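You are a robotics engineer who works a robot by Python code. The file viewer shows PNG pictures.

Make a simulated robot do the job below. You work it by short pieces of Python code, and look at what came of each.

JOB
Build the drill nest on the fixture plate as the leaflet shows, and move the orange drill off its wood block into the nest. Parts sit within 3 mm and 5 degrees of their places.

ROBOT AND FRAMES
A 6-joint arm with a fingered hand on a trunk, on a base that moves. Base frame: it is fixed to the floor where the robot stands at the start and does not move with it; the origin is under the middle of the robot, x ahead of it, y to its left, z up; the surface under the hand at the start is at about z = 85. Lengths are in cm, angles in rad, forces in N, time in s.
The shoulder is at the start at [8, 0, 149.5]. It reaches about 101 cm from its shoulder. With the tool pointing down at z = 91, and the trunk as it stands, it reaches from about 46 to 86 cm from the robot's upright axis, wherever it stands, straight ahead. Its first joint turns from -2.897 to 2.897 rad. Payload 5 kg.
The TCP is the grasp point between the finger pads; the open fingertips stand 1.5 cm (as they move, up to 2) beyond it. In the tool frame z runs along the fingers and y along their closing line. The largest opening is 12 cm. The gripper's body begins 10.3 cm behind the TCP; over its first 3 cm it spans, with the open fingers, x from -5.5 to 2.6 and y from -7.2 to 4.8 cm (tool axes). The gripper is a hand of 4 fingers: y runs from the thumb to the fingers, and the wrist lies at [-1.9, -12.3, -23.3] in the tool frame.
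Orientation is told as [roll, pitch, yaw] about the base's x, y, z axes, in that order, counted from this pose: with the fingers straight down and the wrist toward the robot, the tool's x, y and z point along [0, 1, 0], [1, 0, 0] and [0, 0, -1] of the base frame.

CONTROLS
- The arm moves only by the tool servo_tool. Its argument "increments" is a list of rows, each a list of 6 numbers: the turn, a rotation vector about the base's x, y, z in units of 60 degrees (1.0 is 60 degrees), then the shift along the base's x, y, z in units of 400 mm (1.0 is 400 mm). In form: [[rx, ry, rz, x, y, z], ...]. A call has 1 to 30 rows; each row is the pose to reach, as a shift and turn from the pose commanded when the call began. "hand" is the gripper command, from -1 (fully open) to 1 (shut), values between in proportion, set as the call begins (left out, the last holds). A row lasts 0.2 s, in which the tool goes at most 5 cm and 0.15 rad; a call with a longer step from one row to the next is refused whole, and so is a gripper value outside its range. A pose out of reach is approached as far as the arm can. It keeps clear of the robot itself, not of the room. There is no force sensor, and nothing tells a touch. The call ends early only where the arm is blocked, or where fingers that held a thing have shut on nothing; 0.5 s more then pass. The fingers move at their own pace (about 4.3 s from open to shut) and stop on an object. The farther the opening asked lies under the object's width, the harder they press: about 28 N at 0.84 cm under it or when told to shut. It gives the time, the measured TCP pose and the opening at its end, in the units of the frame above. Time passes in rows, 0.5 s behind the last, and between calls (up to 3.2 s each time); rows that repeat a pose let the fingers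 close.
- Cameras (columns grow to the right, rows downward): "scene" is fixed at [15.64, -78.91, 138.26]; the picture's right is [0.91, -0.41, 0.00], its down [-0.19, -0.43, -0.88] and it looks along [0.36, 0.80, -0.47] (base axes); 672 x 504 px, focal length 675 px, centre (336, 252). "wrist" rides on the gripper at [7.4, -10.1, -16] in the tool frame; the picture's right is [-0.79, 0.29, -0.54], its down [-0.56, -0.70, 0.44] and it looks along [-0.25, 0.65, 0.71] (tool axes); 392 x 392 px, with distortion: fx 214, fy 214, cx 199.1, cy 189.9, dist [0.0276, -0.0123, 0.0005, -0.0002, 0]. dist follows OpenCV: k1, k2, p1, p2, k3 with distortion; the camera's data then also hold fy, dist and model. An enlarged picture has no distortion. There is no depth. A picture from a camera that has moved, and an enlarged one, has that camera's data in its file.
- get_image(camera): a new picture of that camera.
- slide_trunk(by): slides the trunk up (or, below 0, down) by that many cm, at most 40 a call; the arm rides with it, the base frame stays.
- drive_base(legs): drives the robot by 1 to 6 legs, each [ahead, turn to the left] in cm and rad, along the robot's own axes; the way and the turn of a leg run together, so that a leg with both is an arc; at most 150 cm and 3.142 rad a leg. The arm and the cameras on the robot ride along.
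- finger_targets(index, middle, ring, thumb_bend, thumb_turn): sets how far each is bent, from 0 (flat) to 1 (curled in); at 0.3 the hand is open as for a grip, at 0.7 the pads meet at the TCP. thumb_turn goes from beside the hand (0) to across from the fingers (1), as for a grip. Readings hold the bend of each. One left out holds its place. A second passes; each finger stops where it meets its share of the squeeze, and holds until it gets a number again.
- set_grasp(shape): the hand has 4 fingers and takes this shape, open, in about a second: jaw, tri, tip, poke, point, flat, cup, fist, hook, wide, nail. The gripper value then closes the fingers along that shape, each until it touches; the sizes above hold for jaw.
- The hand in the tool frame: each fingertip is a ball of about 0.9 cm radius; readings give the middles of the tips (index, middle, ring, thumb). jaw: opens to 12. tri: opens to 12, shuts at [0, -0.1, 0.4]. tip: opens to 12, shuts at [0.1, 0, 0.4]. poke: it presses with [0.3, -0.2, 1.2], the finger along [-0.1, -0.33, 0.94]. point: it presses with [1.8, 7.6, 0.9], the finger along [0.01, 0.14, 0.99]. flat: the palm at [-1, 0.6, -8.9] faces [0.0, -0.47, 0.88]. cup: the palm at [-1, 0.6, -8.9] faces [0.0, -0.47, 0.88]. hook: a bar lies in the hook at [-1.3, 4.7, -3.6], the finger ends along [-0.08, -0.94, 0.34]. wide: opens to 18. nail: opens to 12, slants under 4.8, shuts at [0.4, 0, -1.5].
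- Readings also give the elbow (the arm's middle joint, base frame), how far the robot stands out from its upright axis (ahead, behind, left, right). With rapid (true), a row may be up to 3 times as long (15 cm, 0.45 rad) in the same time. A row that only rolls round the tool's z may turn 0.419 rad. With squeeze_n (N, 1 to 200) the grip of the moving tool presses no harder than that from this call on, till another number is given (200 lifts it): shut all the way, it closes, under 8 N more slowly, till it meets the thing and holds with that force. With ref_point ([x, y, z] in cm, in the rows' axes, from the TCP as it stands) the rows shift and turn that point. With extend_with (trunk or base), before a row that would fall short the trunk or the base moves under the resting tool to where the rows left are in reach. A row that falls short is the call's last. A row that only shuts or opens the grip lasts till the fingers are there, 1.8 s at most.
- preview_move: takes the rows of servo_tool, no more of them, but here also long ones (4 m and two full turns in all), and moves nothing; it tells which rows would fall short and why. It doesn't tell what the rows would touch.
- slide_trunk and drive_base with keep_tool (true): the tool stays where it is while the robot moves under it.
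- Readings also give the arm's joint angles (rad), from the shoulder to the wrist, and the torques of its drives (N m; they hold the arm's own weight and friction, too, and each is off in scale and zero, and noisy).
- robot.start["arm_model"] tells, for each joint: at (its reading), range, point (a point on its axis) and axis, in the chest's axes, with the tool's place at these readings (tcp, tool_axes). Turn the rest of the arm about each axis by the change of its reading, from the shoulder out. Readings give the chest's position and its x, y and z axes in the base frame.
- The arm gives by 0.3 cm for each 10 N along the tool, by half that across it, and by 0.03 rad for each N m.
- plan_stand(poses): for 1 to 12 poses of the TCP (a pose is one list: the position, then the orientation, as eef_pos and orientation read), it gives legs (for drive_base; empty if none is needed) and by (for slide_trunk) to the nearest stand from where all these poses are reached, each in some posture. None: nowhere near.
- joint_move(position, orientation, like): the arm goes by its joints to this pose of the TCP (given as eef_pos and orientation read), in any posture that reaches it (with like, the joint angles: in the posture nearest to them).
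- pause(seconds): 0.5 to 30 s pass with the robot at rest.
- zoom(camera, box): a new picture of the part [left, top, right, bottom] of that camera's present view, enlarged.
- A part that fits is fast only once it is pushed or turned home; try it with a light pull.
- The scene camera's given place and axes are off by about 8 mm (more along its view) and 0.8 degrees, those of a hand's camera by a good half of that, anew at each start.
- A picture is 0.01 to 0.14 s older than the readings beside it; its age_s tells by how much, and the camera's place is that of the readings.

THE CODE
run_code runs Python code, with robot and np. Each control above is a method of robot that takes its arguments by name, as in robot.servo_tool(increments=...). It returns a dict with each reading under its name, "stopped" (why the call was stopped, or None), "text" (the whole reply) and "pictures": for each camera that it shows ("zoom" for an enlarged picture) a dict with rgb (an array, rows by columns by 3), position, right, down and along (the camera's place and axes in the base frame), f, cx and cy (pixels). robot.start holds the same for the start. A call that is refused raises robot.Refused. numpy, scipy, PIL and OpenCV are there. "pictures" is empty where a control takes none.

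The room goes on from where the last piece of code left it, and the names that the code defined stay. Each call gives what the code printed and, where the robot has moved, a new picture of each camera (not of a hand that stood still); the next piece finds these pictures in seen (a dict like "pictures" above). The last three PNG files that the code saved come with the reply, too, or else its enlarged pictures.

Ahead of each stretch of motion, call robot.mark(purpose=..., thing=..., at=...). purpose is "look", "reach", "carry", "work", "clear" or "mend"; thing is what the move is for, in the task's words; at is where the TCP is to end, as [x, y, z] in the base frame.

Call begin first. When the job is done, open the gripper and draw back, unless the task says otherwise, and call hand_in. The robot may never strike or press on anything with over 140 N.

Request:
begin()

```text
The code runs in /workdir/runs/start0.
clock: 0.0
eef_pos: [67.54, 23.35, 108.32]
orientation: [0.0, 0.0, 0.0]
finger_gap: 11.95
shape: jaw
bend: [0.3, 0.3, 0.3, 0.3, 0.97]
fingertips: [[0.75, 6.81, 0.39], [-1.36, 6.92, 0.51], [-3.55, 6.86, -0.02], [0.04, -6.84, 0.16]]
joint angles: [-0.426, 0.471, 0.0, 1.717, -0.251, -1.587, 0.344]
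joint torques: [-0.61, 21.43, 0.86, 10.83, 0.0, 1.27, -0.22]
elbow: [28.28, 9.12, 114.98]
trunk travel left (down, up): [-77.4, 6.6]
robot x, y, heading: [0.17, 0.37, -0.002]
stands out: [76.7, 29.6, 33.8, 33.8]
chest position: [-0.05, 0.05, 149.43]
chest axes: [[1.0, 0.0, -0.0001], [0.0, 1.0, -0.0001], [0.0001, 0.0001, 1.0]]
at 0 s; pictures: scene, wrist
```

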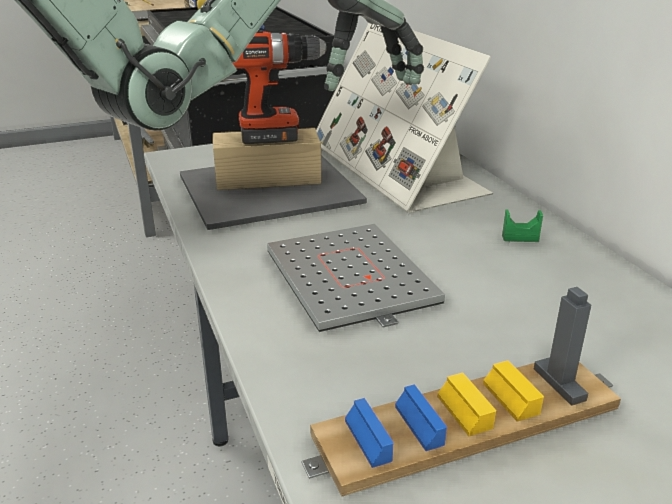

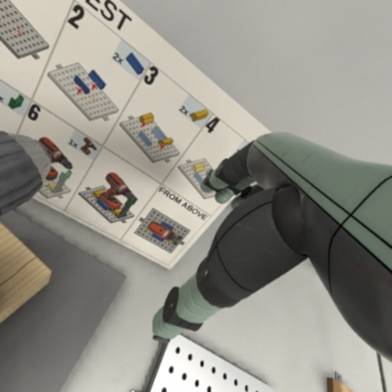

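```python
from PIL import Image
import json
print({k:v for k,v in robot.start.items() if k not in('pictures','text')})
def save(p,name,scale=1):
    im=Image.fromarray(np.asarray(p['rgb']).astype(np.uint8))
    if scale!=1: im=im.resize((int(im.width*scale),int(im.height*scale)),Image.LANCZOS)
    im.save(name)
def zm(cam,box,name,scale=1):
    r=robot.zoom(camera=cam,box=box)
    p=r['pictures']['zoom']; save(p,name,scale); return p
p=zm('scene',[310,15,500,215],'a.png')
print(p['rgb'].shape,{k:v for k,v in p.items() if k!='rgb'})
p=zm('wrist',[0,0,140,140],'b.png')
print(p['rgb'].shape,{k:v for k,v in p.items() if k!='rgb'})
p=zm('wrist',[100,130,240,270],'c.png')
```

```text
{'stopped': None, 'clock': 0.0, 'eef_pos': [67.54, 23.35, 108.32], 'orientation': [0.0, 0.0, 0.0], 'finger_gap': 11.95, 'shape': 'jaw', 'bend': [0.3, 0.3, 0.3, 0.3, 0.97], 'fingertips': [[0.75, 6.81, 0.39], [-1.36, 6.92, 0.51], [-3.55, 6.86, -0.02], [0.04, -6.84, 0.16]], 'joint angles': [-0.426, 0.471, 0.0, 1.717, -0.251, -1.587, 0.344], 'joint torques': [-0.61, 21.43, 0.86, 10.83, 0.0, 1.27, -0.22], 'elbow': [28.28, 9.12, 114.98], 'trunk travel left (down, up)': [-77.4, 6.6], 'robot x, y, heading': [0.17, 0.37, -0.002], 'stands out': [76.7, 29.6, 33.8, 33.8], 'chest position': [-0.05, 0.05, 149.43], 'chest axes': [[1.0, 0.0, -0.0001], [0.0, 1.0, -0.0001], [0.0001, 0.0001, 1.0]], 'arm_model': {'at': [-0.42621, 0.47124, 0.0, 1.71688, -0.25133, -1.58598, 0.34383], 'range': [[-2.86234, 2.86234], [-1.15192, 2.16421], [0.0, 0.0], [0.03491, 2.56563], [-2.86234, 2.86234], [-2.00713, 2.00713], [-3.00197, 3.00197]], 'point': [[7.99, -0.01, 10.51], [7.99, -0.01, 0.01], [13.04, 2.28, -10.87], [27.96, 9.06, -34.51], [38.07, 13.65, -31.37], [55.23, 21.44, -17.99], [59.45, 21.44, -23.58]], 'axis': [[0.0001, 0.0001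, -1.0], [0.4134, -0.9106, 0.0], [0.0, 0.0, 0.0], [0.4134, -0.9106, 0.0], [0.7425, 0.3371, 0.5789], [0.2693, -0.9415, 0.2028], [0.6019, 0.0002, -0.7985]], 'slides': [False, False, False, False, False, False, False], 'tcp': [67.53, 23.39, -41.29], 'tool_axes': [[-0.0001, 1.0, 0.0002], [1.0, 0.0001, 0.0002], [0.0002, 0.0002, -1.0]]}}
(504, 672, 3) {'position': array([ 15.64, -78.91, 138.26]), 'right': array([ 0.9109, -0.4127,  0.    ]), 'down': array([-0.1937, -0.4275, -0.883 ]), 'along': array([ 0.3644,  0.8043, -0.4693]), 'f': 1699.9, 'cx': 162.1, 'cy': 597.2, 'age_s': 0.046}
(392, 392, 3) {'position': array([ 57.45,  30.87, 124.06]), 'right': array([ 0.2871, -0.7897,  0.5422]), 'down': array([-0.7004, -0.5592, -0.4437]), 'along': array([ 0.6536, -0.2523, -0.7136]), 'f': 605.4, 'cx': 556.6, 'cy': 531.3, 'age_s': 0.043}
at 0 s; pictures: a.png, b.png, c.png
```

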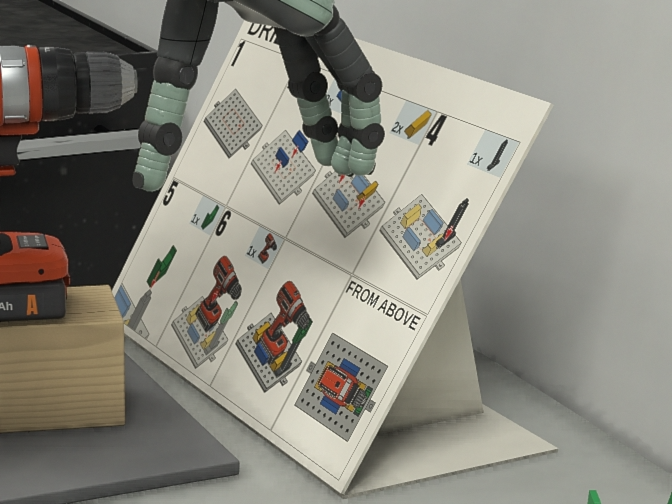

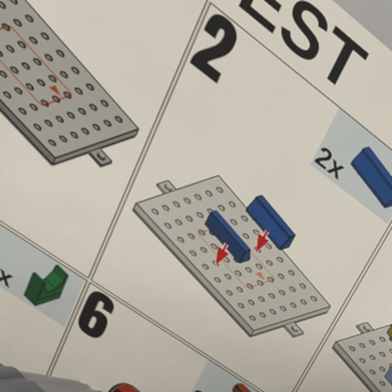

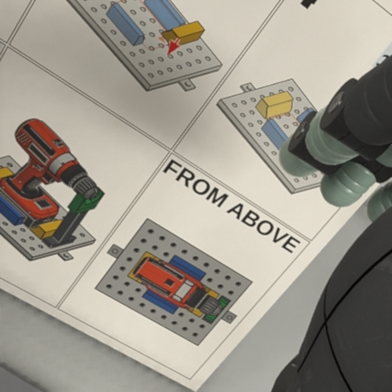

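```python
p=zm('wrist',[44,52,124,132],'a.png',2.5)
p=zm('wrist',[115,100,185,170],'b.png',2.5)
p=zm('wrist',[130,198,196,264],'c.png',2.5)
```

```text
at 0 s; pictures: a.png, b.png, c.png
```

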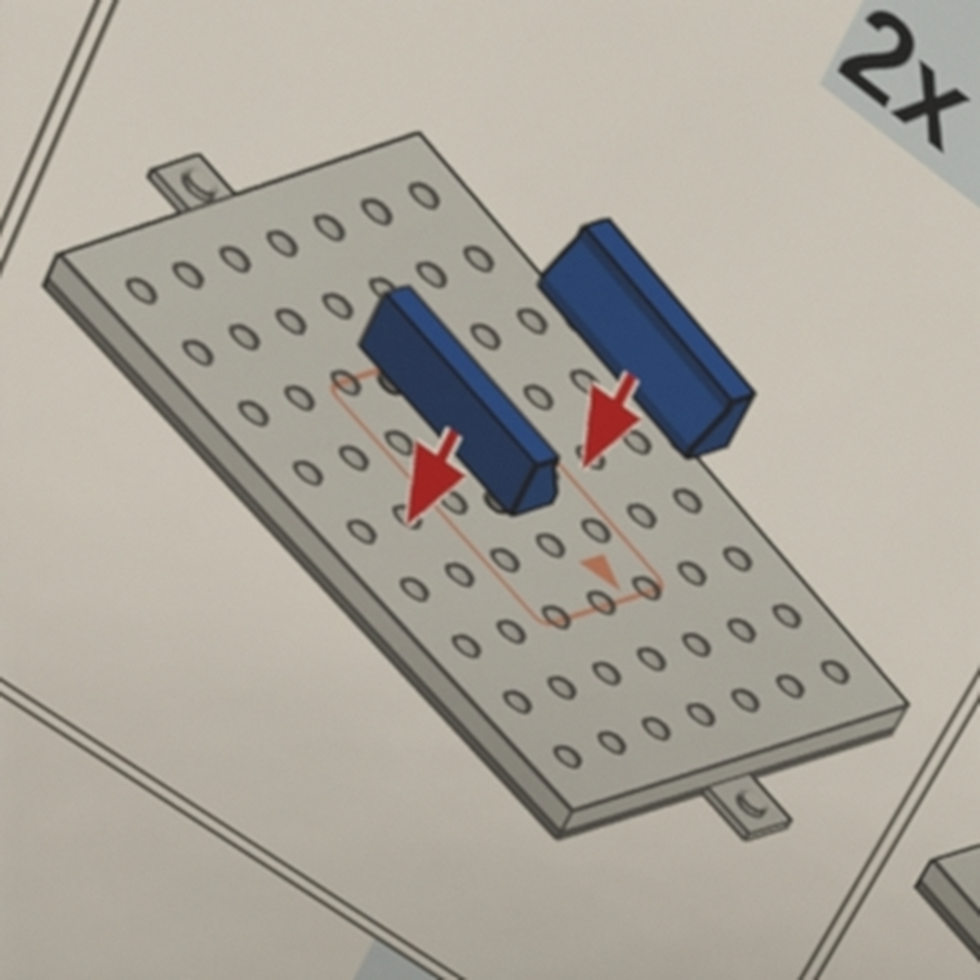

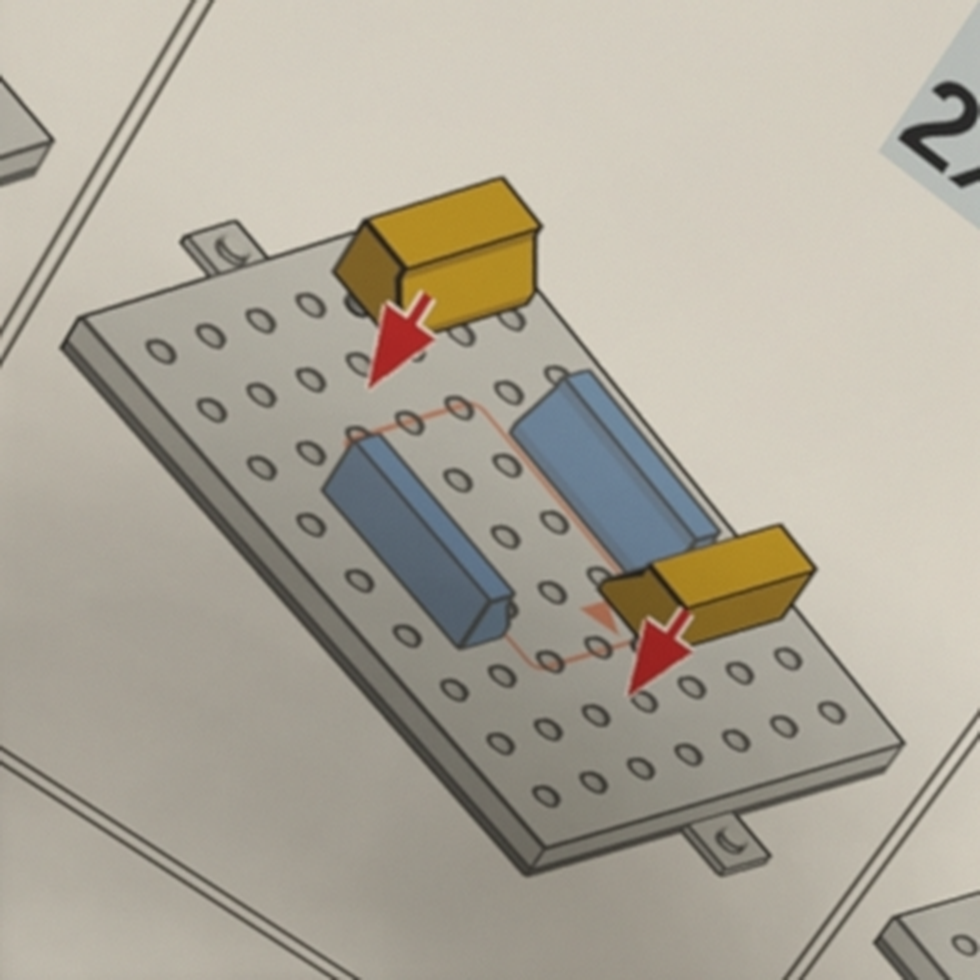

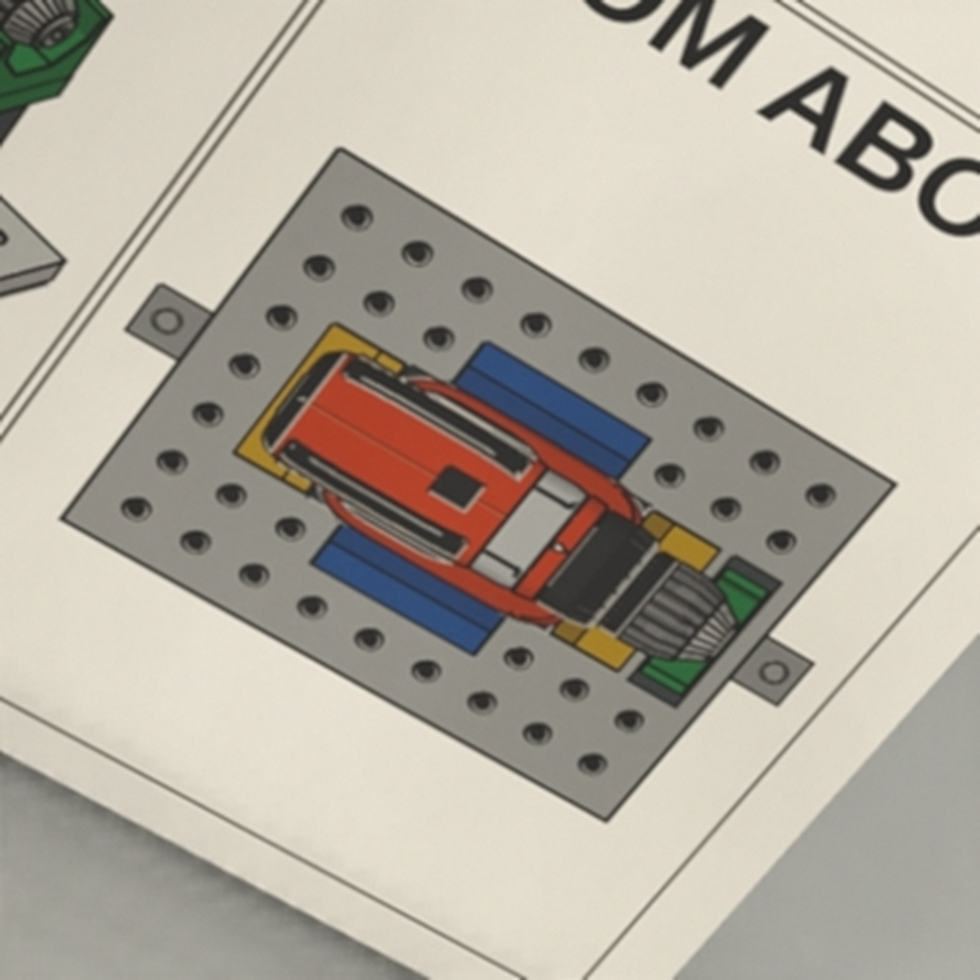

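```python
p=zm('scene',[405,65,495,133],'a.png',1.7)
p=zm('scene',[310,100,400,168],'b.png',1.7)
p=zm('scene',[355,120,455,195],'c.png',1.7)
```

```text
at 0 s; pictures: a.png, b.png, c.png
```

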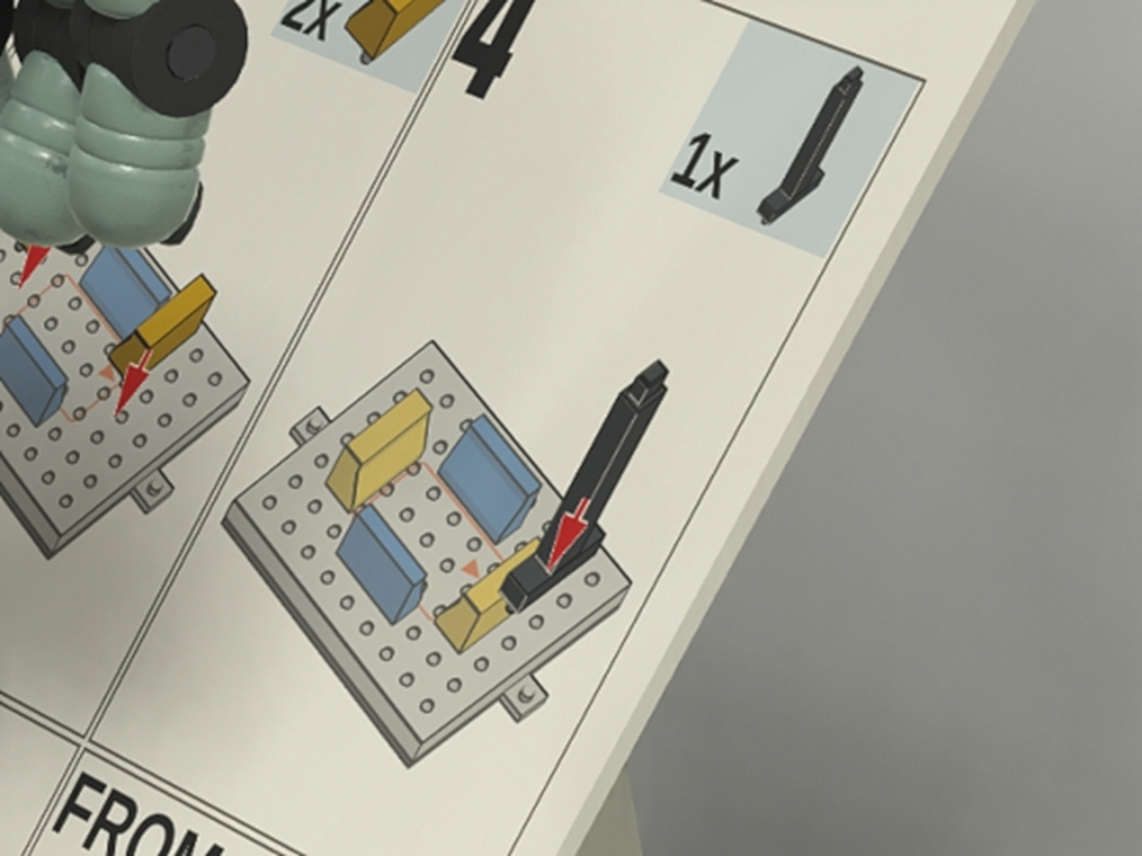

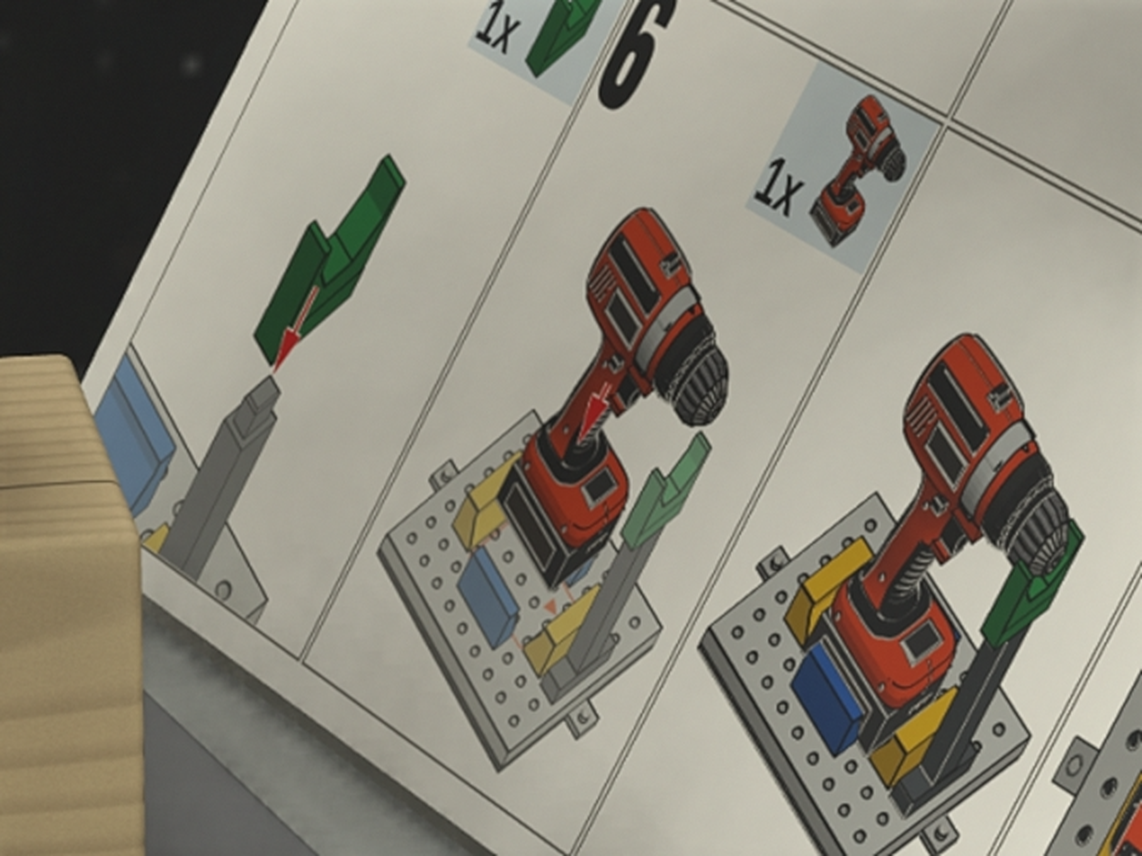

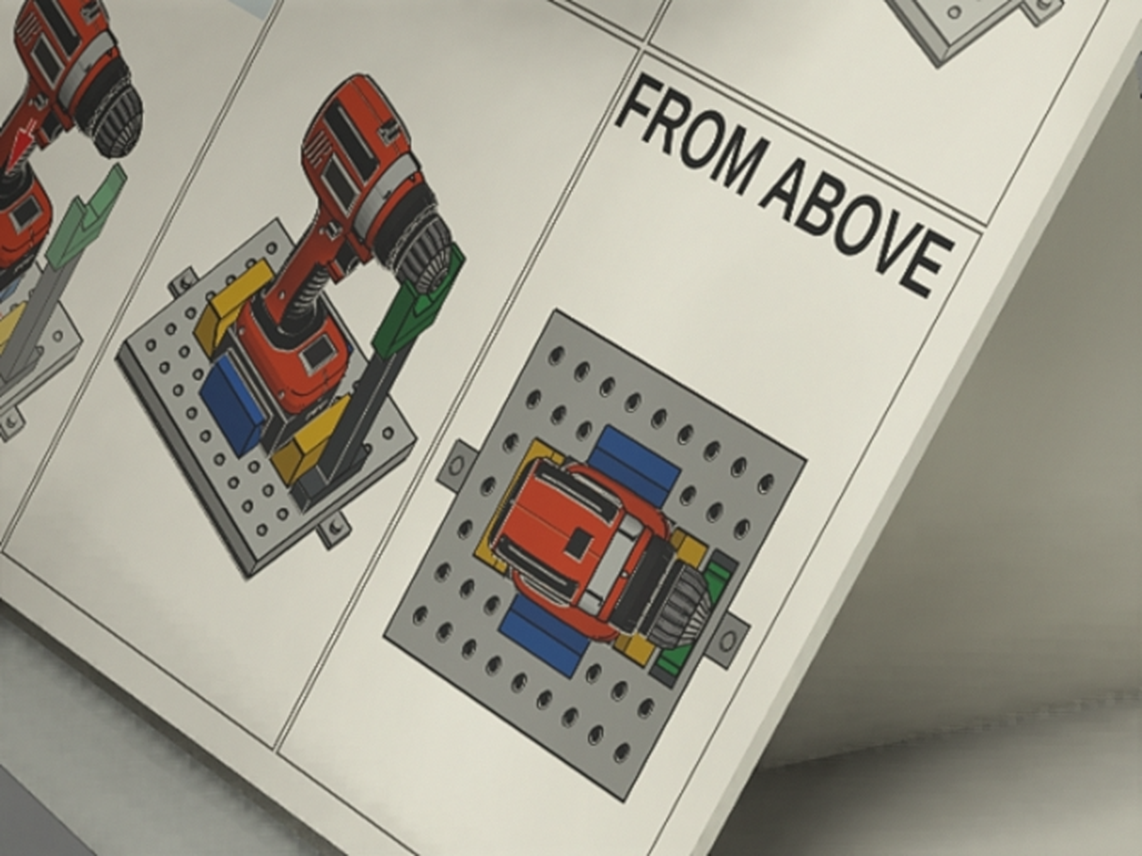

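```python
pp=zm('scene',[258,205,458,355],'a.png',1.7)
pr=zm('scene',[330,345,500,475],'b.png',1.7)
pt=zm('scene',[460,275,650,425],'c.png',1.7)
```

```text
at 0 s; pictures: a.png, b.png, c.png
```

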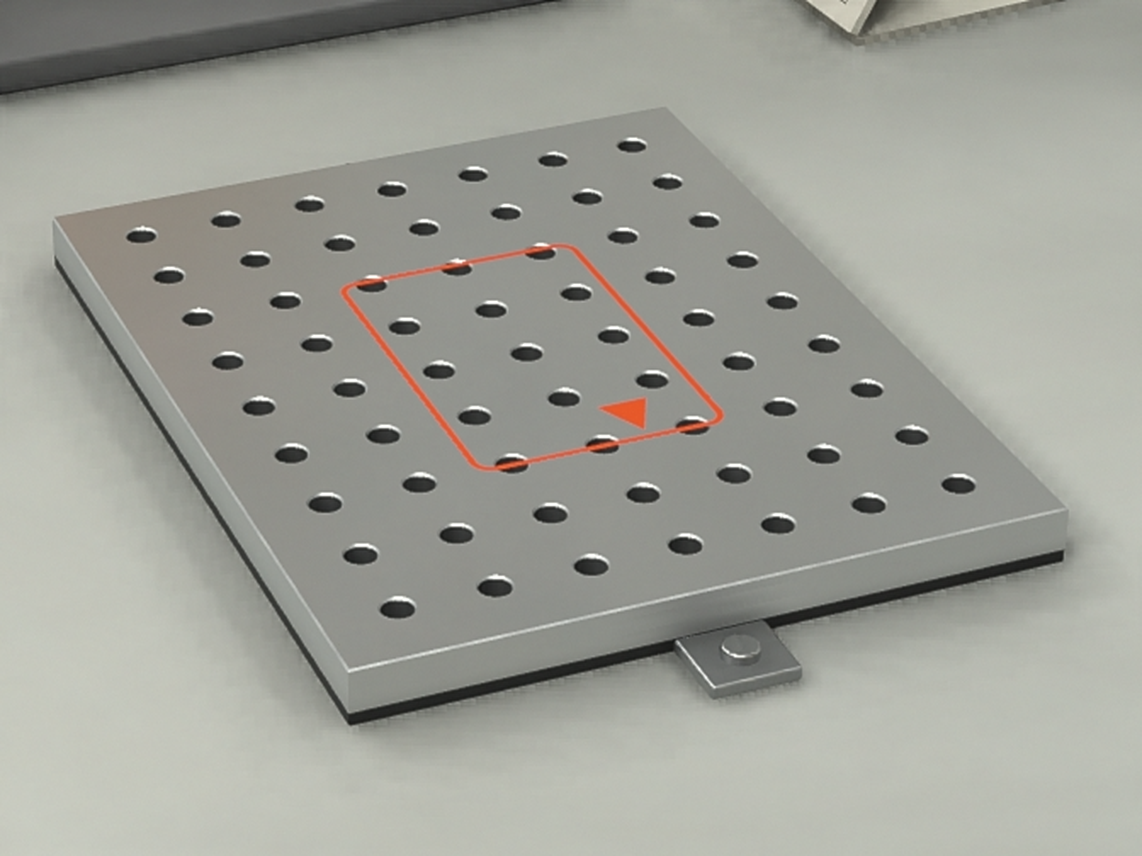

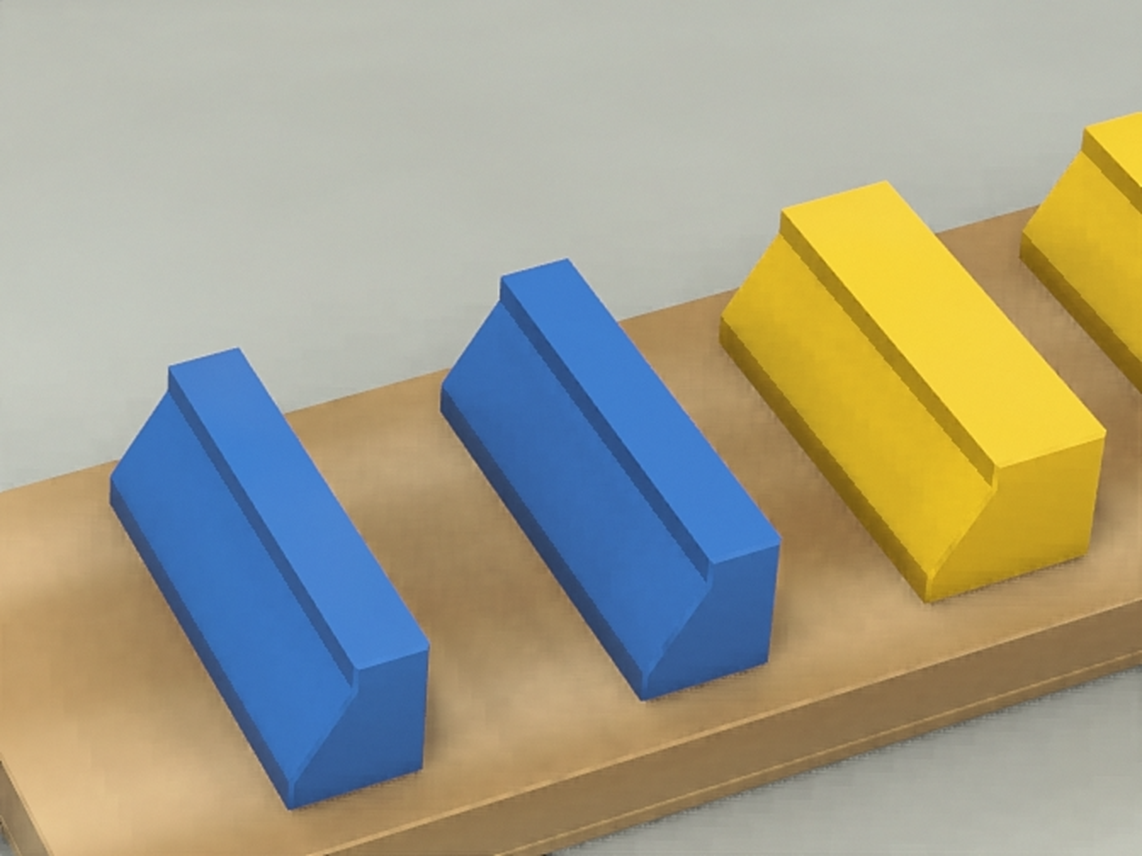

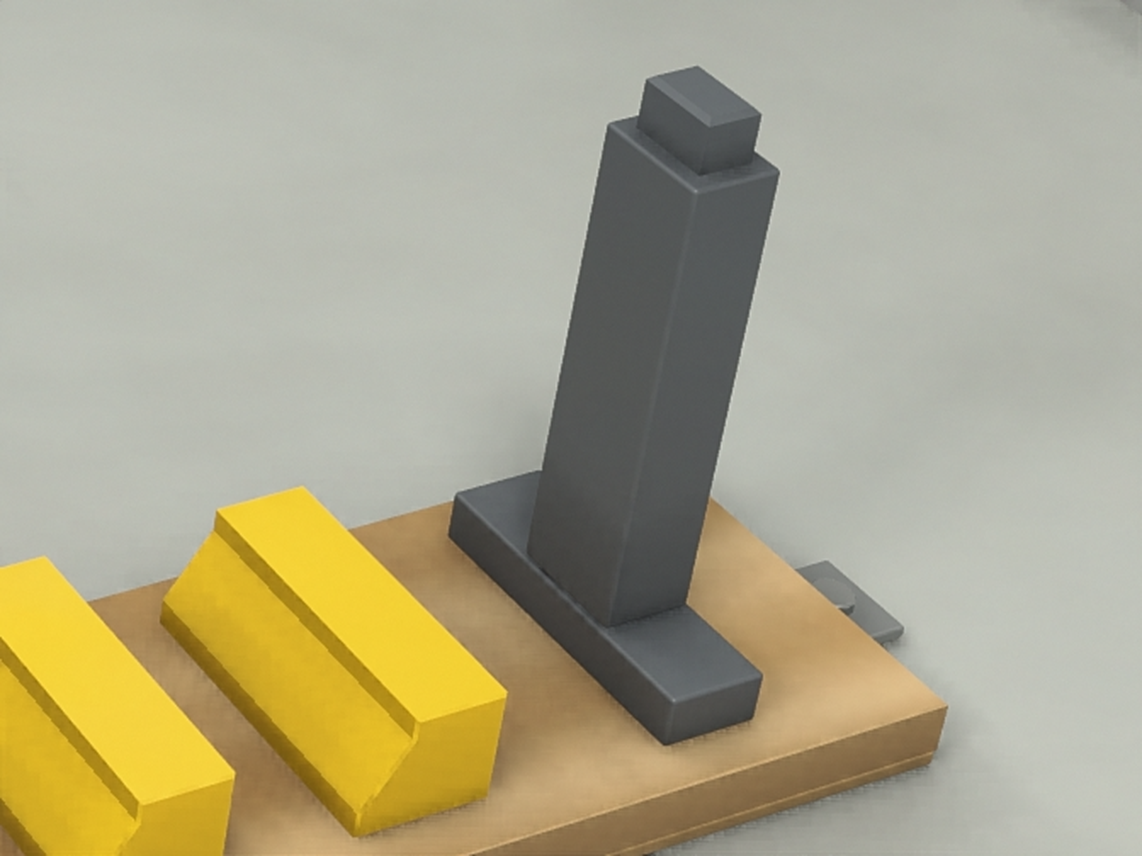

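```python
pd_=zm('scene',[170,20,400,192],'a.png',1.7)
pg=zm('scene',[467,183,579,267],'b.png',1.7)
def mosaic(ps,name,cols=2,scale=1.3):
    ims=[np.asarray(p['rgb']).astype(np.uint8) for p in ps]
    rows=[np.hstack(ims[i:i+cols]) for i in range(0,len(ims),cols)]
    save({'rgb':np.vstack(rows)},name,scale)
def z0(cam,box): return robot.zoom(camera=cam,box=box)['pictures']['zoom']
mosaic([z0('wrist',[105,35,160,90]),z0('wrist',[168,85,223,140]),z0('wrist',[0,75,50,125]),z0('wrist',[0,0,66,66])],'c.png')
```

```text
at 0 s; pictures: a.png, b.png, c.png
```

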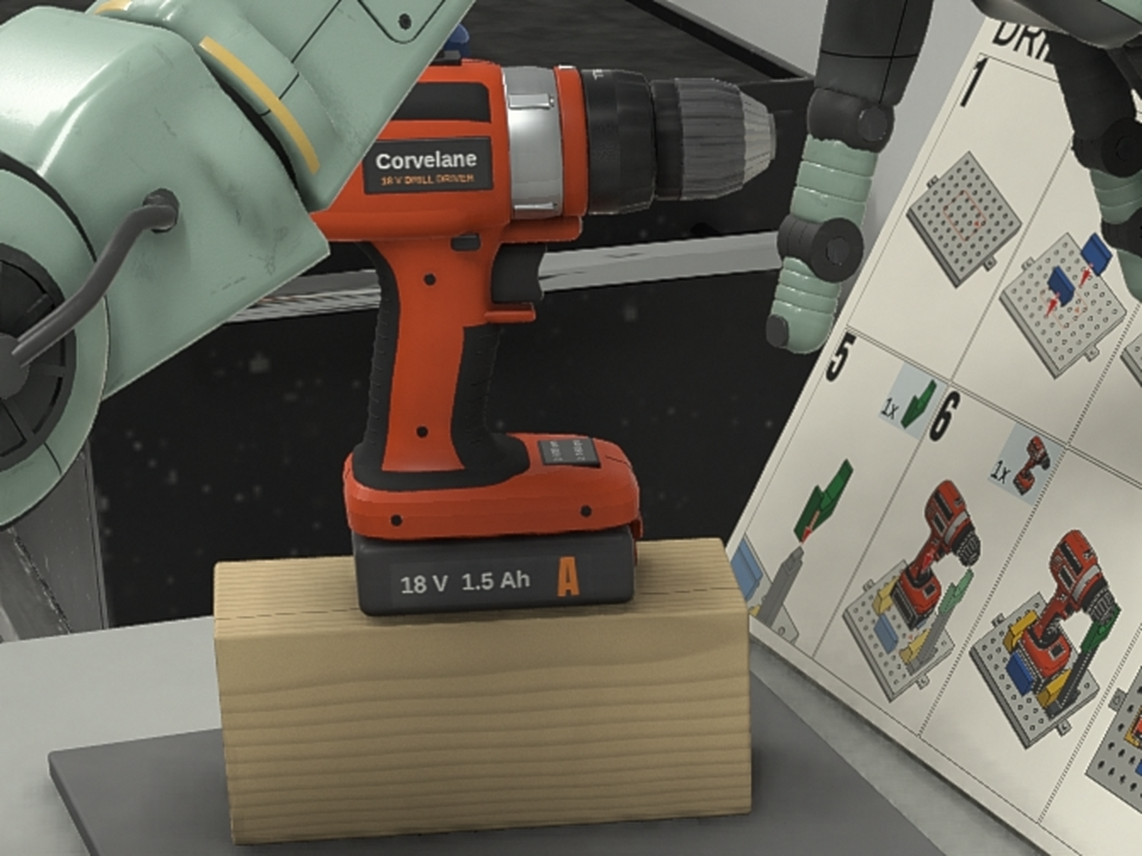

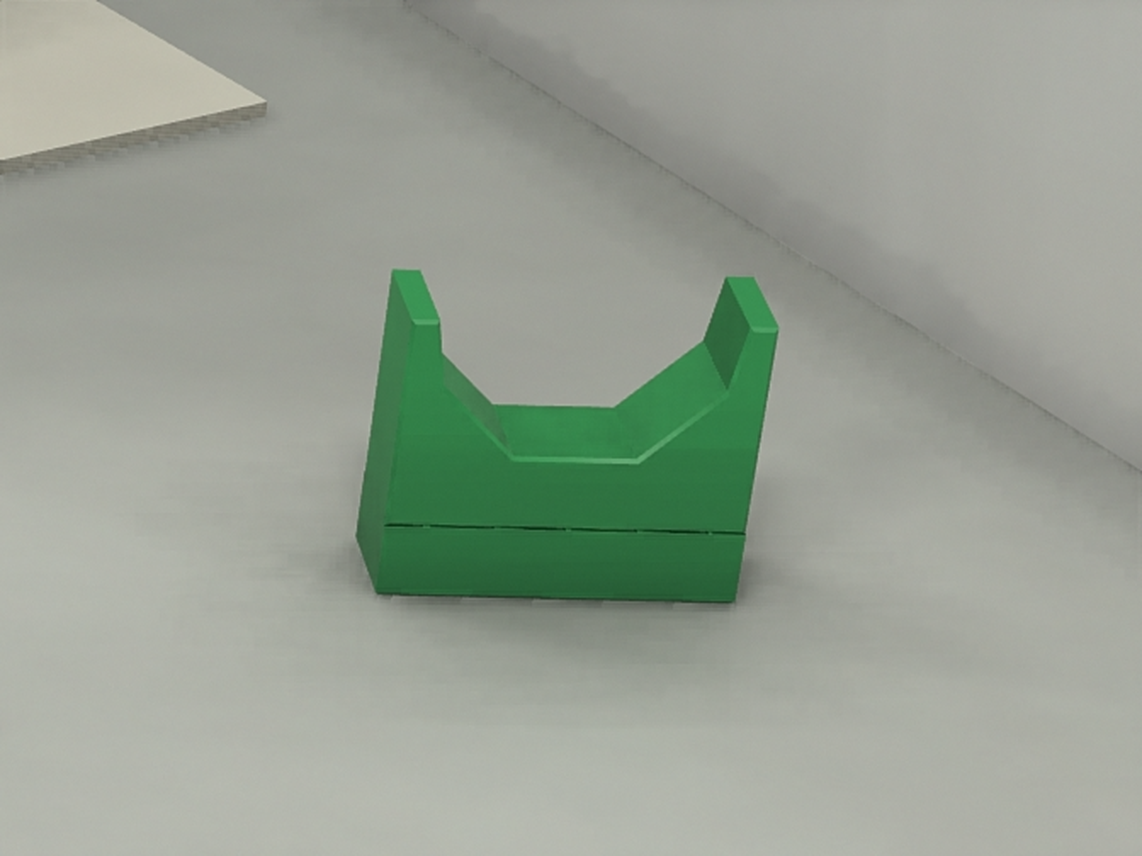

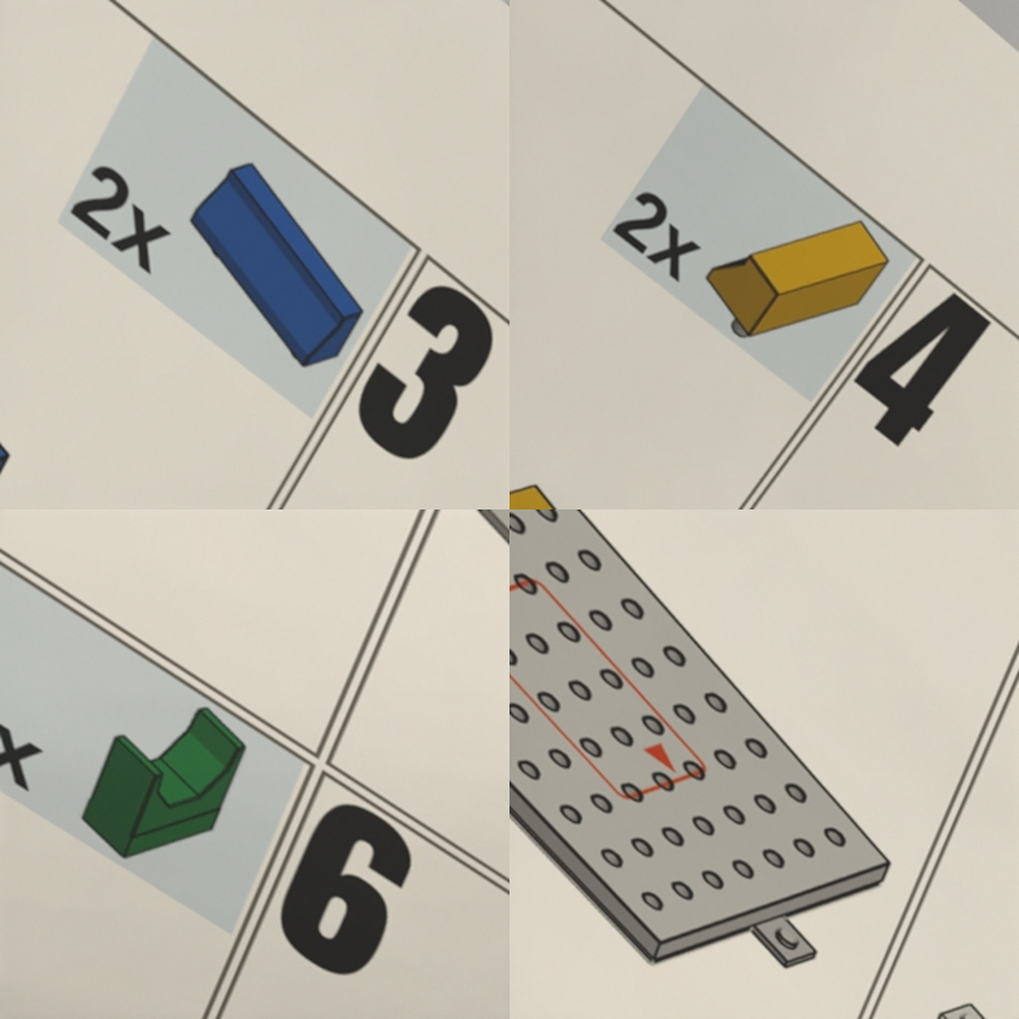

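```python
import cv2
from scipy.spatial.transform import Rotation as Rot
from scipy.optimize import least_squares
np.set_printoptions(precision=3,suppress=True,linewidth=150)
def camR(p): 
    M=np.stack([p['right'],p['down'],p['along']],1); U,_,Vt=np.linalg.svd(M); return U@Vt
def ray(p,u,v):
    d=camR(p)@np.array([(u-p['cx'])/p['f'],(v-p['cy'])/p['f'],1.]); return d/np.linalg.norm(d)
def hit(p,u,v,z):
    d=ray(p,u,v); o=np.array(p['position']); return o+d*(z-o[2])/d[2]
def proj(p,X):
    X=np.atleast_2d(X); c=(X-p['position'])@camR(p)
    return np.stack([p['cx']+p['f']*c[:,0]/c[:,2],p['cy']+p['f']*c[:,1]/c[:,2]],1)
s=1.7
for nm,(u,v) in dict(h00=(141,234),h06=(631,144),h80=(397,606),h86=(958,483),c=(527,352)).items():
    print(nm,hit(pp,u/s,v/s,86.5))
print('corner bottom',hit(pp,352/s,725/s,85),hit(pp,350/s,670/s,86.5))
print('rack', hit(pt,931/s,766/s,85), hit(pt,947/s,707/s,86.5),hit(pt,947/s,707/s,87))
for nm,(u,v) in dict(b1a=(290,809),b1b=(423,769),b1c=(110,503),b2a=(644,700),b2b=(768,661),b2c=(441,410),y1a=(928,602),y1b=(1087,555),y1c=(720,338)).items():
    print(nm,hit(pr,u/s,v/s,86.7))
for nm,(u,v) in dict(y2a=(357,836),y2b=(488,797),y2c=(161,619),pa=(666,745),pb=(753,718),pc=(449,537)).items():
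    print(nm,hit(pt,u/s,v/s,86.7))
for nm,(u,v) in dict(ga=(377,594),gb=(735,602),gc=(356,538)).items():
    print(nm,hit(pg,u/s,v/s,85))
for nm,(u,v) in dict(ba=(235,845),bb=(751,812)).items():
    print(nm,hit(pd_,u/s,v/s,86))
print({k:v for k,v in pp.items() if k!='rgb'})
print({k:v for k,v in robot.start['pictures']['wrist'].items() if k!='rgb'})
S0=robot.start['pictures']['scene']
for nm,(u,v) in dict(edge1=(145,152),edge2=(290,503),wall1=(470,160),wall2=(672,290),leaf1=(410,210),leaf2=(493,194)).items():
    print(nm,hit(S0,u,v,85))
```

```text
h00 [48.634 15.399 86.5  ]
h06 [64.31  14.821 86.5  ]
h80 [47.448 -5.811 86.5  ]
h86 [63.033 -6.473 86.5  ]
c [55.848  4.41  86.5  ]
corner bottom [45.273 -8.044 85.   ] [45.296 -7.911 86.5  ]
rack [ 70.877 -36.913  85.   ] [ 70.947 -36.883  86.5  ] [ 70.413 -37.289  87.   ]
b1a [ 39.75  -34.648  86.7  ]
b1b [ 42.017 -34.764  86.7  ]
b1c [ 40.114 -27.312  86.7  ]
b2a [ 45.922 -34.915  86.7  ]
b2b [ 48.181 -34.998  86.7  ]
b2c [ 46.295 -27.565  86.7  ]
y1a [ 51.283 -34.94   86.7  ]
y1b [ 54.302 -35.107  86.7  ]
y1c [ 51.685 -27.936  86.7  ]
y2a [ 57.486 -35.189  86.7  ]
y2b [ 60.524 -35.35   86.7  ]
y2c [ 57.883 -28.176  86.7  ]
pa [ 64.76  -35.598  86.7  ]
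pb [ 66.92  -35.686  86.7  ]
pc [ 65.138 -28.445  86.7  ]
ga [85.168  3.967 85.   ]
gb [90.518  1.216 85.   ]
gc [86.141  5.859 85.   ]
ba [45.541 44.51  86.   ]
bb [65.817 39.163 86.   ]
{'position': array([ 15.64, -78.91, 138.26]), 'right': array([ 0.911, -0.413,  0.   ]), 'down': array([-0.194, -0.427, -0.883]), 'along': array([ 0.364,  0.804, -0.469]), 'f': 2266.6, 'cx': 262.1, 'cy': 157.9, 'age_s': 0.046}
{'position': array([ 57.45,  30.87, 124.06]), 'right': array([ 0.287, -0.79 ,  0.542]), 'down': array([-0.7  , -0.559, -0.444]), 'along': array([ 0.654, -0.252, -0.714]), 'f': 214.0, 'cx': 199.1, 'cy': 189.9, 'fy': 214.0, 'dist': array([ 0.028, -0.012,  0.001, -0.   ,  0.   ]), 'model': 'radial', 'age_s': 0.043}
edge1 [36.921 76.029 85.   ]
edge2 [ 31.009 -33.959  85.   ]
wall1 [102.918  40.254  85.   ]
wall2 [ 98.462 -19.943  85.   ]
leaf1 [76.874 22.078 85.   ]
leaf2 [95.927 21.952 85.   ]
at 0 s; pictures: none, as the robot has not moved
```

```python
PL=[z0('scene',b) for b in ([262,215,374,299],[340,215,452,299],[280,255,392,339],[340,255,452,339])]
save(PL[2],'a.png',2); save(PL[1],'b.png',2)
H0=z0('scene',[315,15,435,105]); save(H0,'c.png',2)
for p in PL+[H0]: print(p['f'],p['cx'],p['cy'])
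```

```text
4047.5 444.0 222.0
4047.5 -24.0 222.0
4047.5 336.0 -18.0
4047.5 -24.0 -18.0
3777.6 117.6 1327.2
at 0 s; pictures: a.png, b.png, c.png
```

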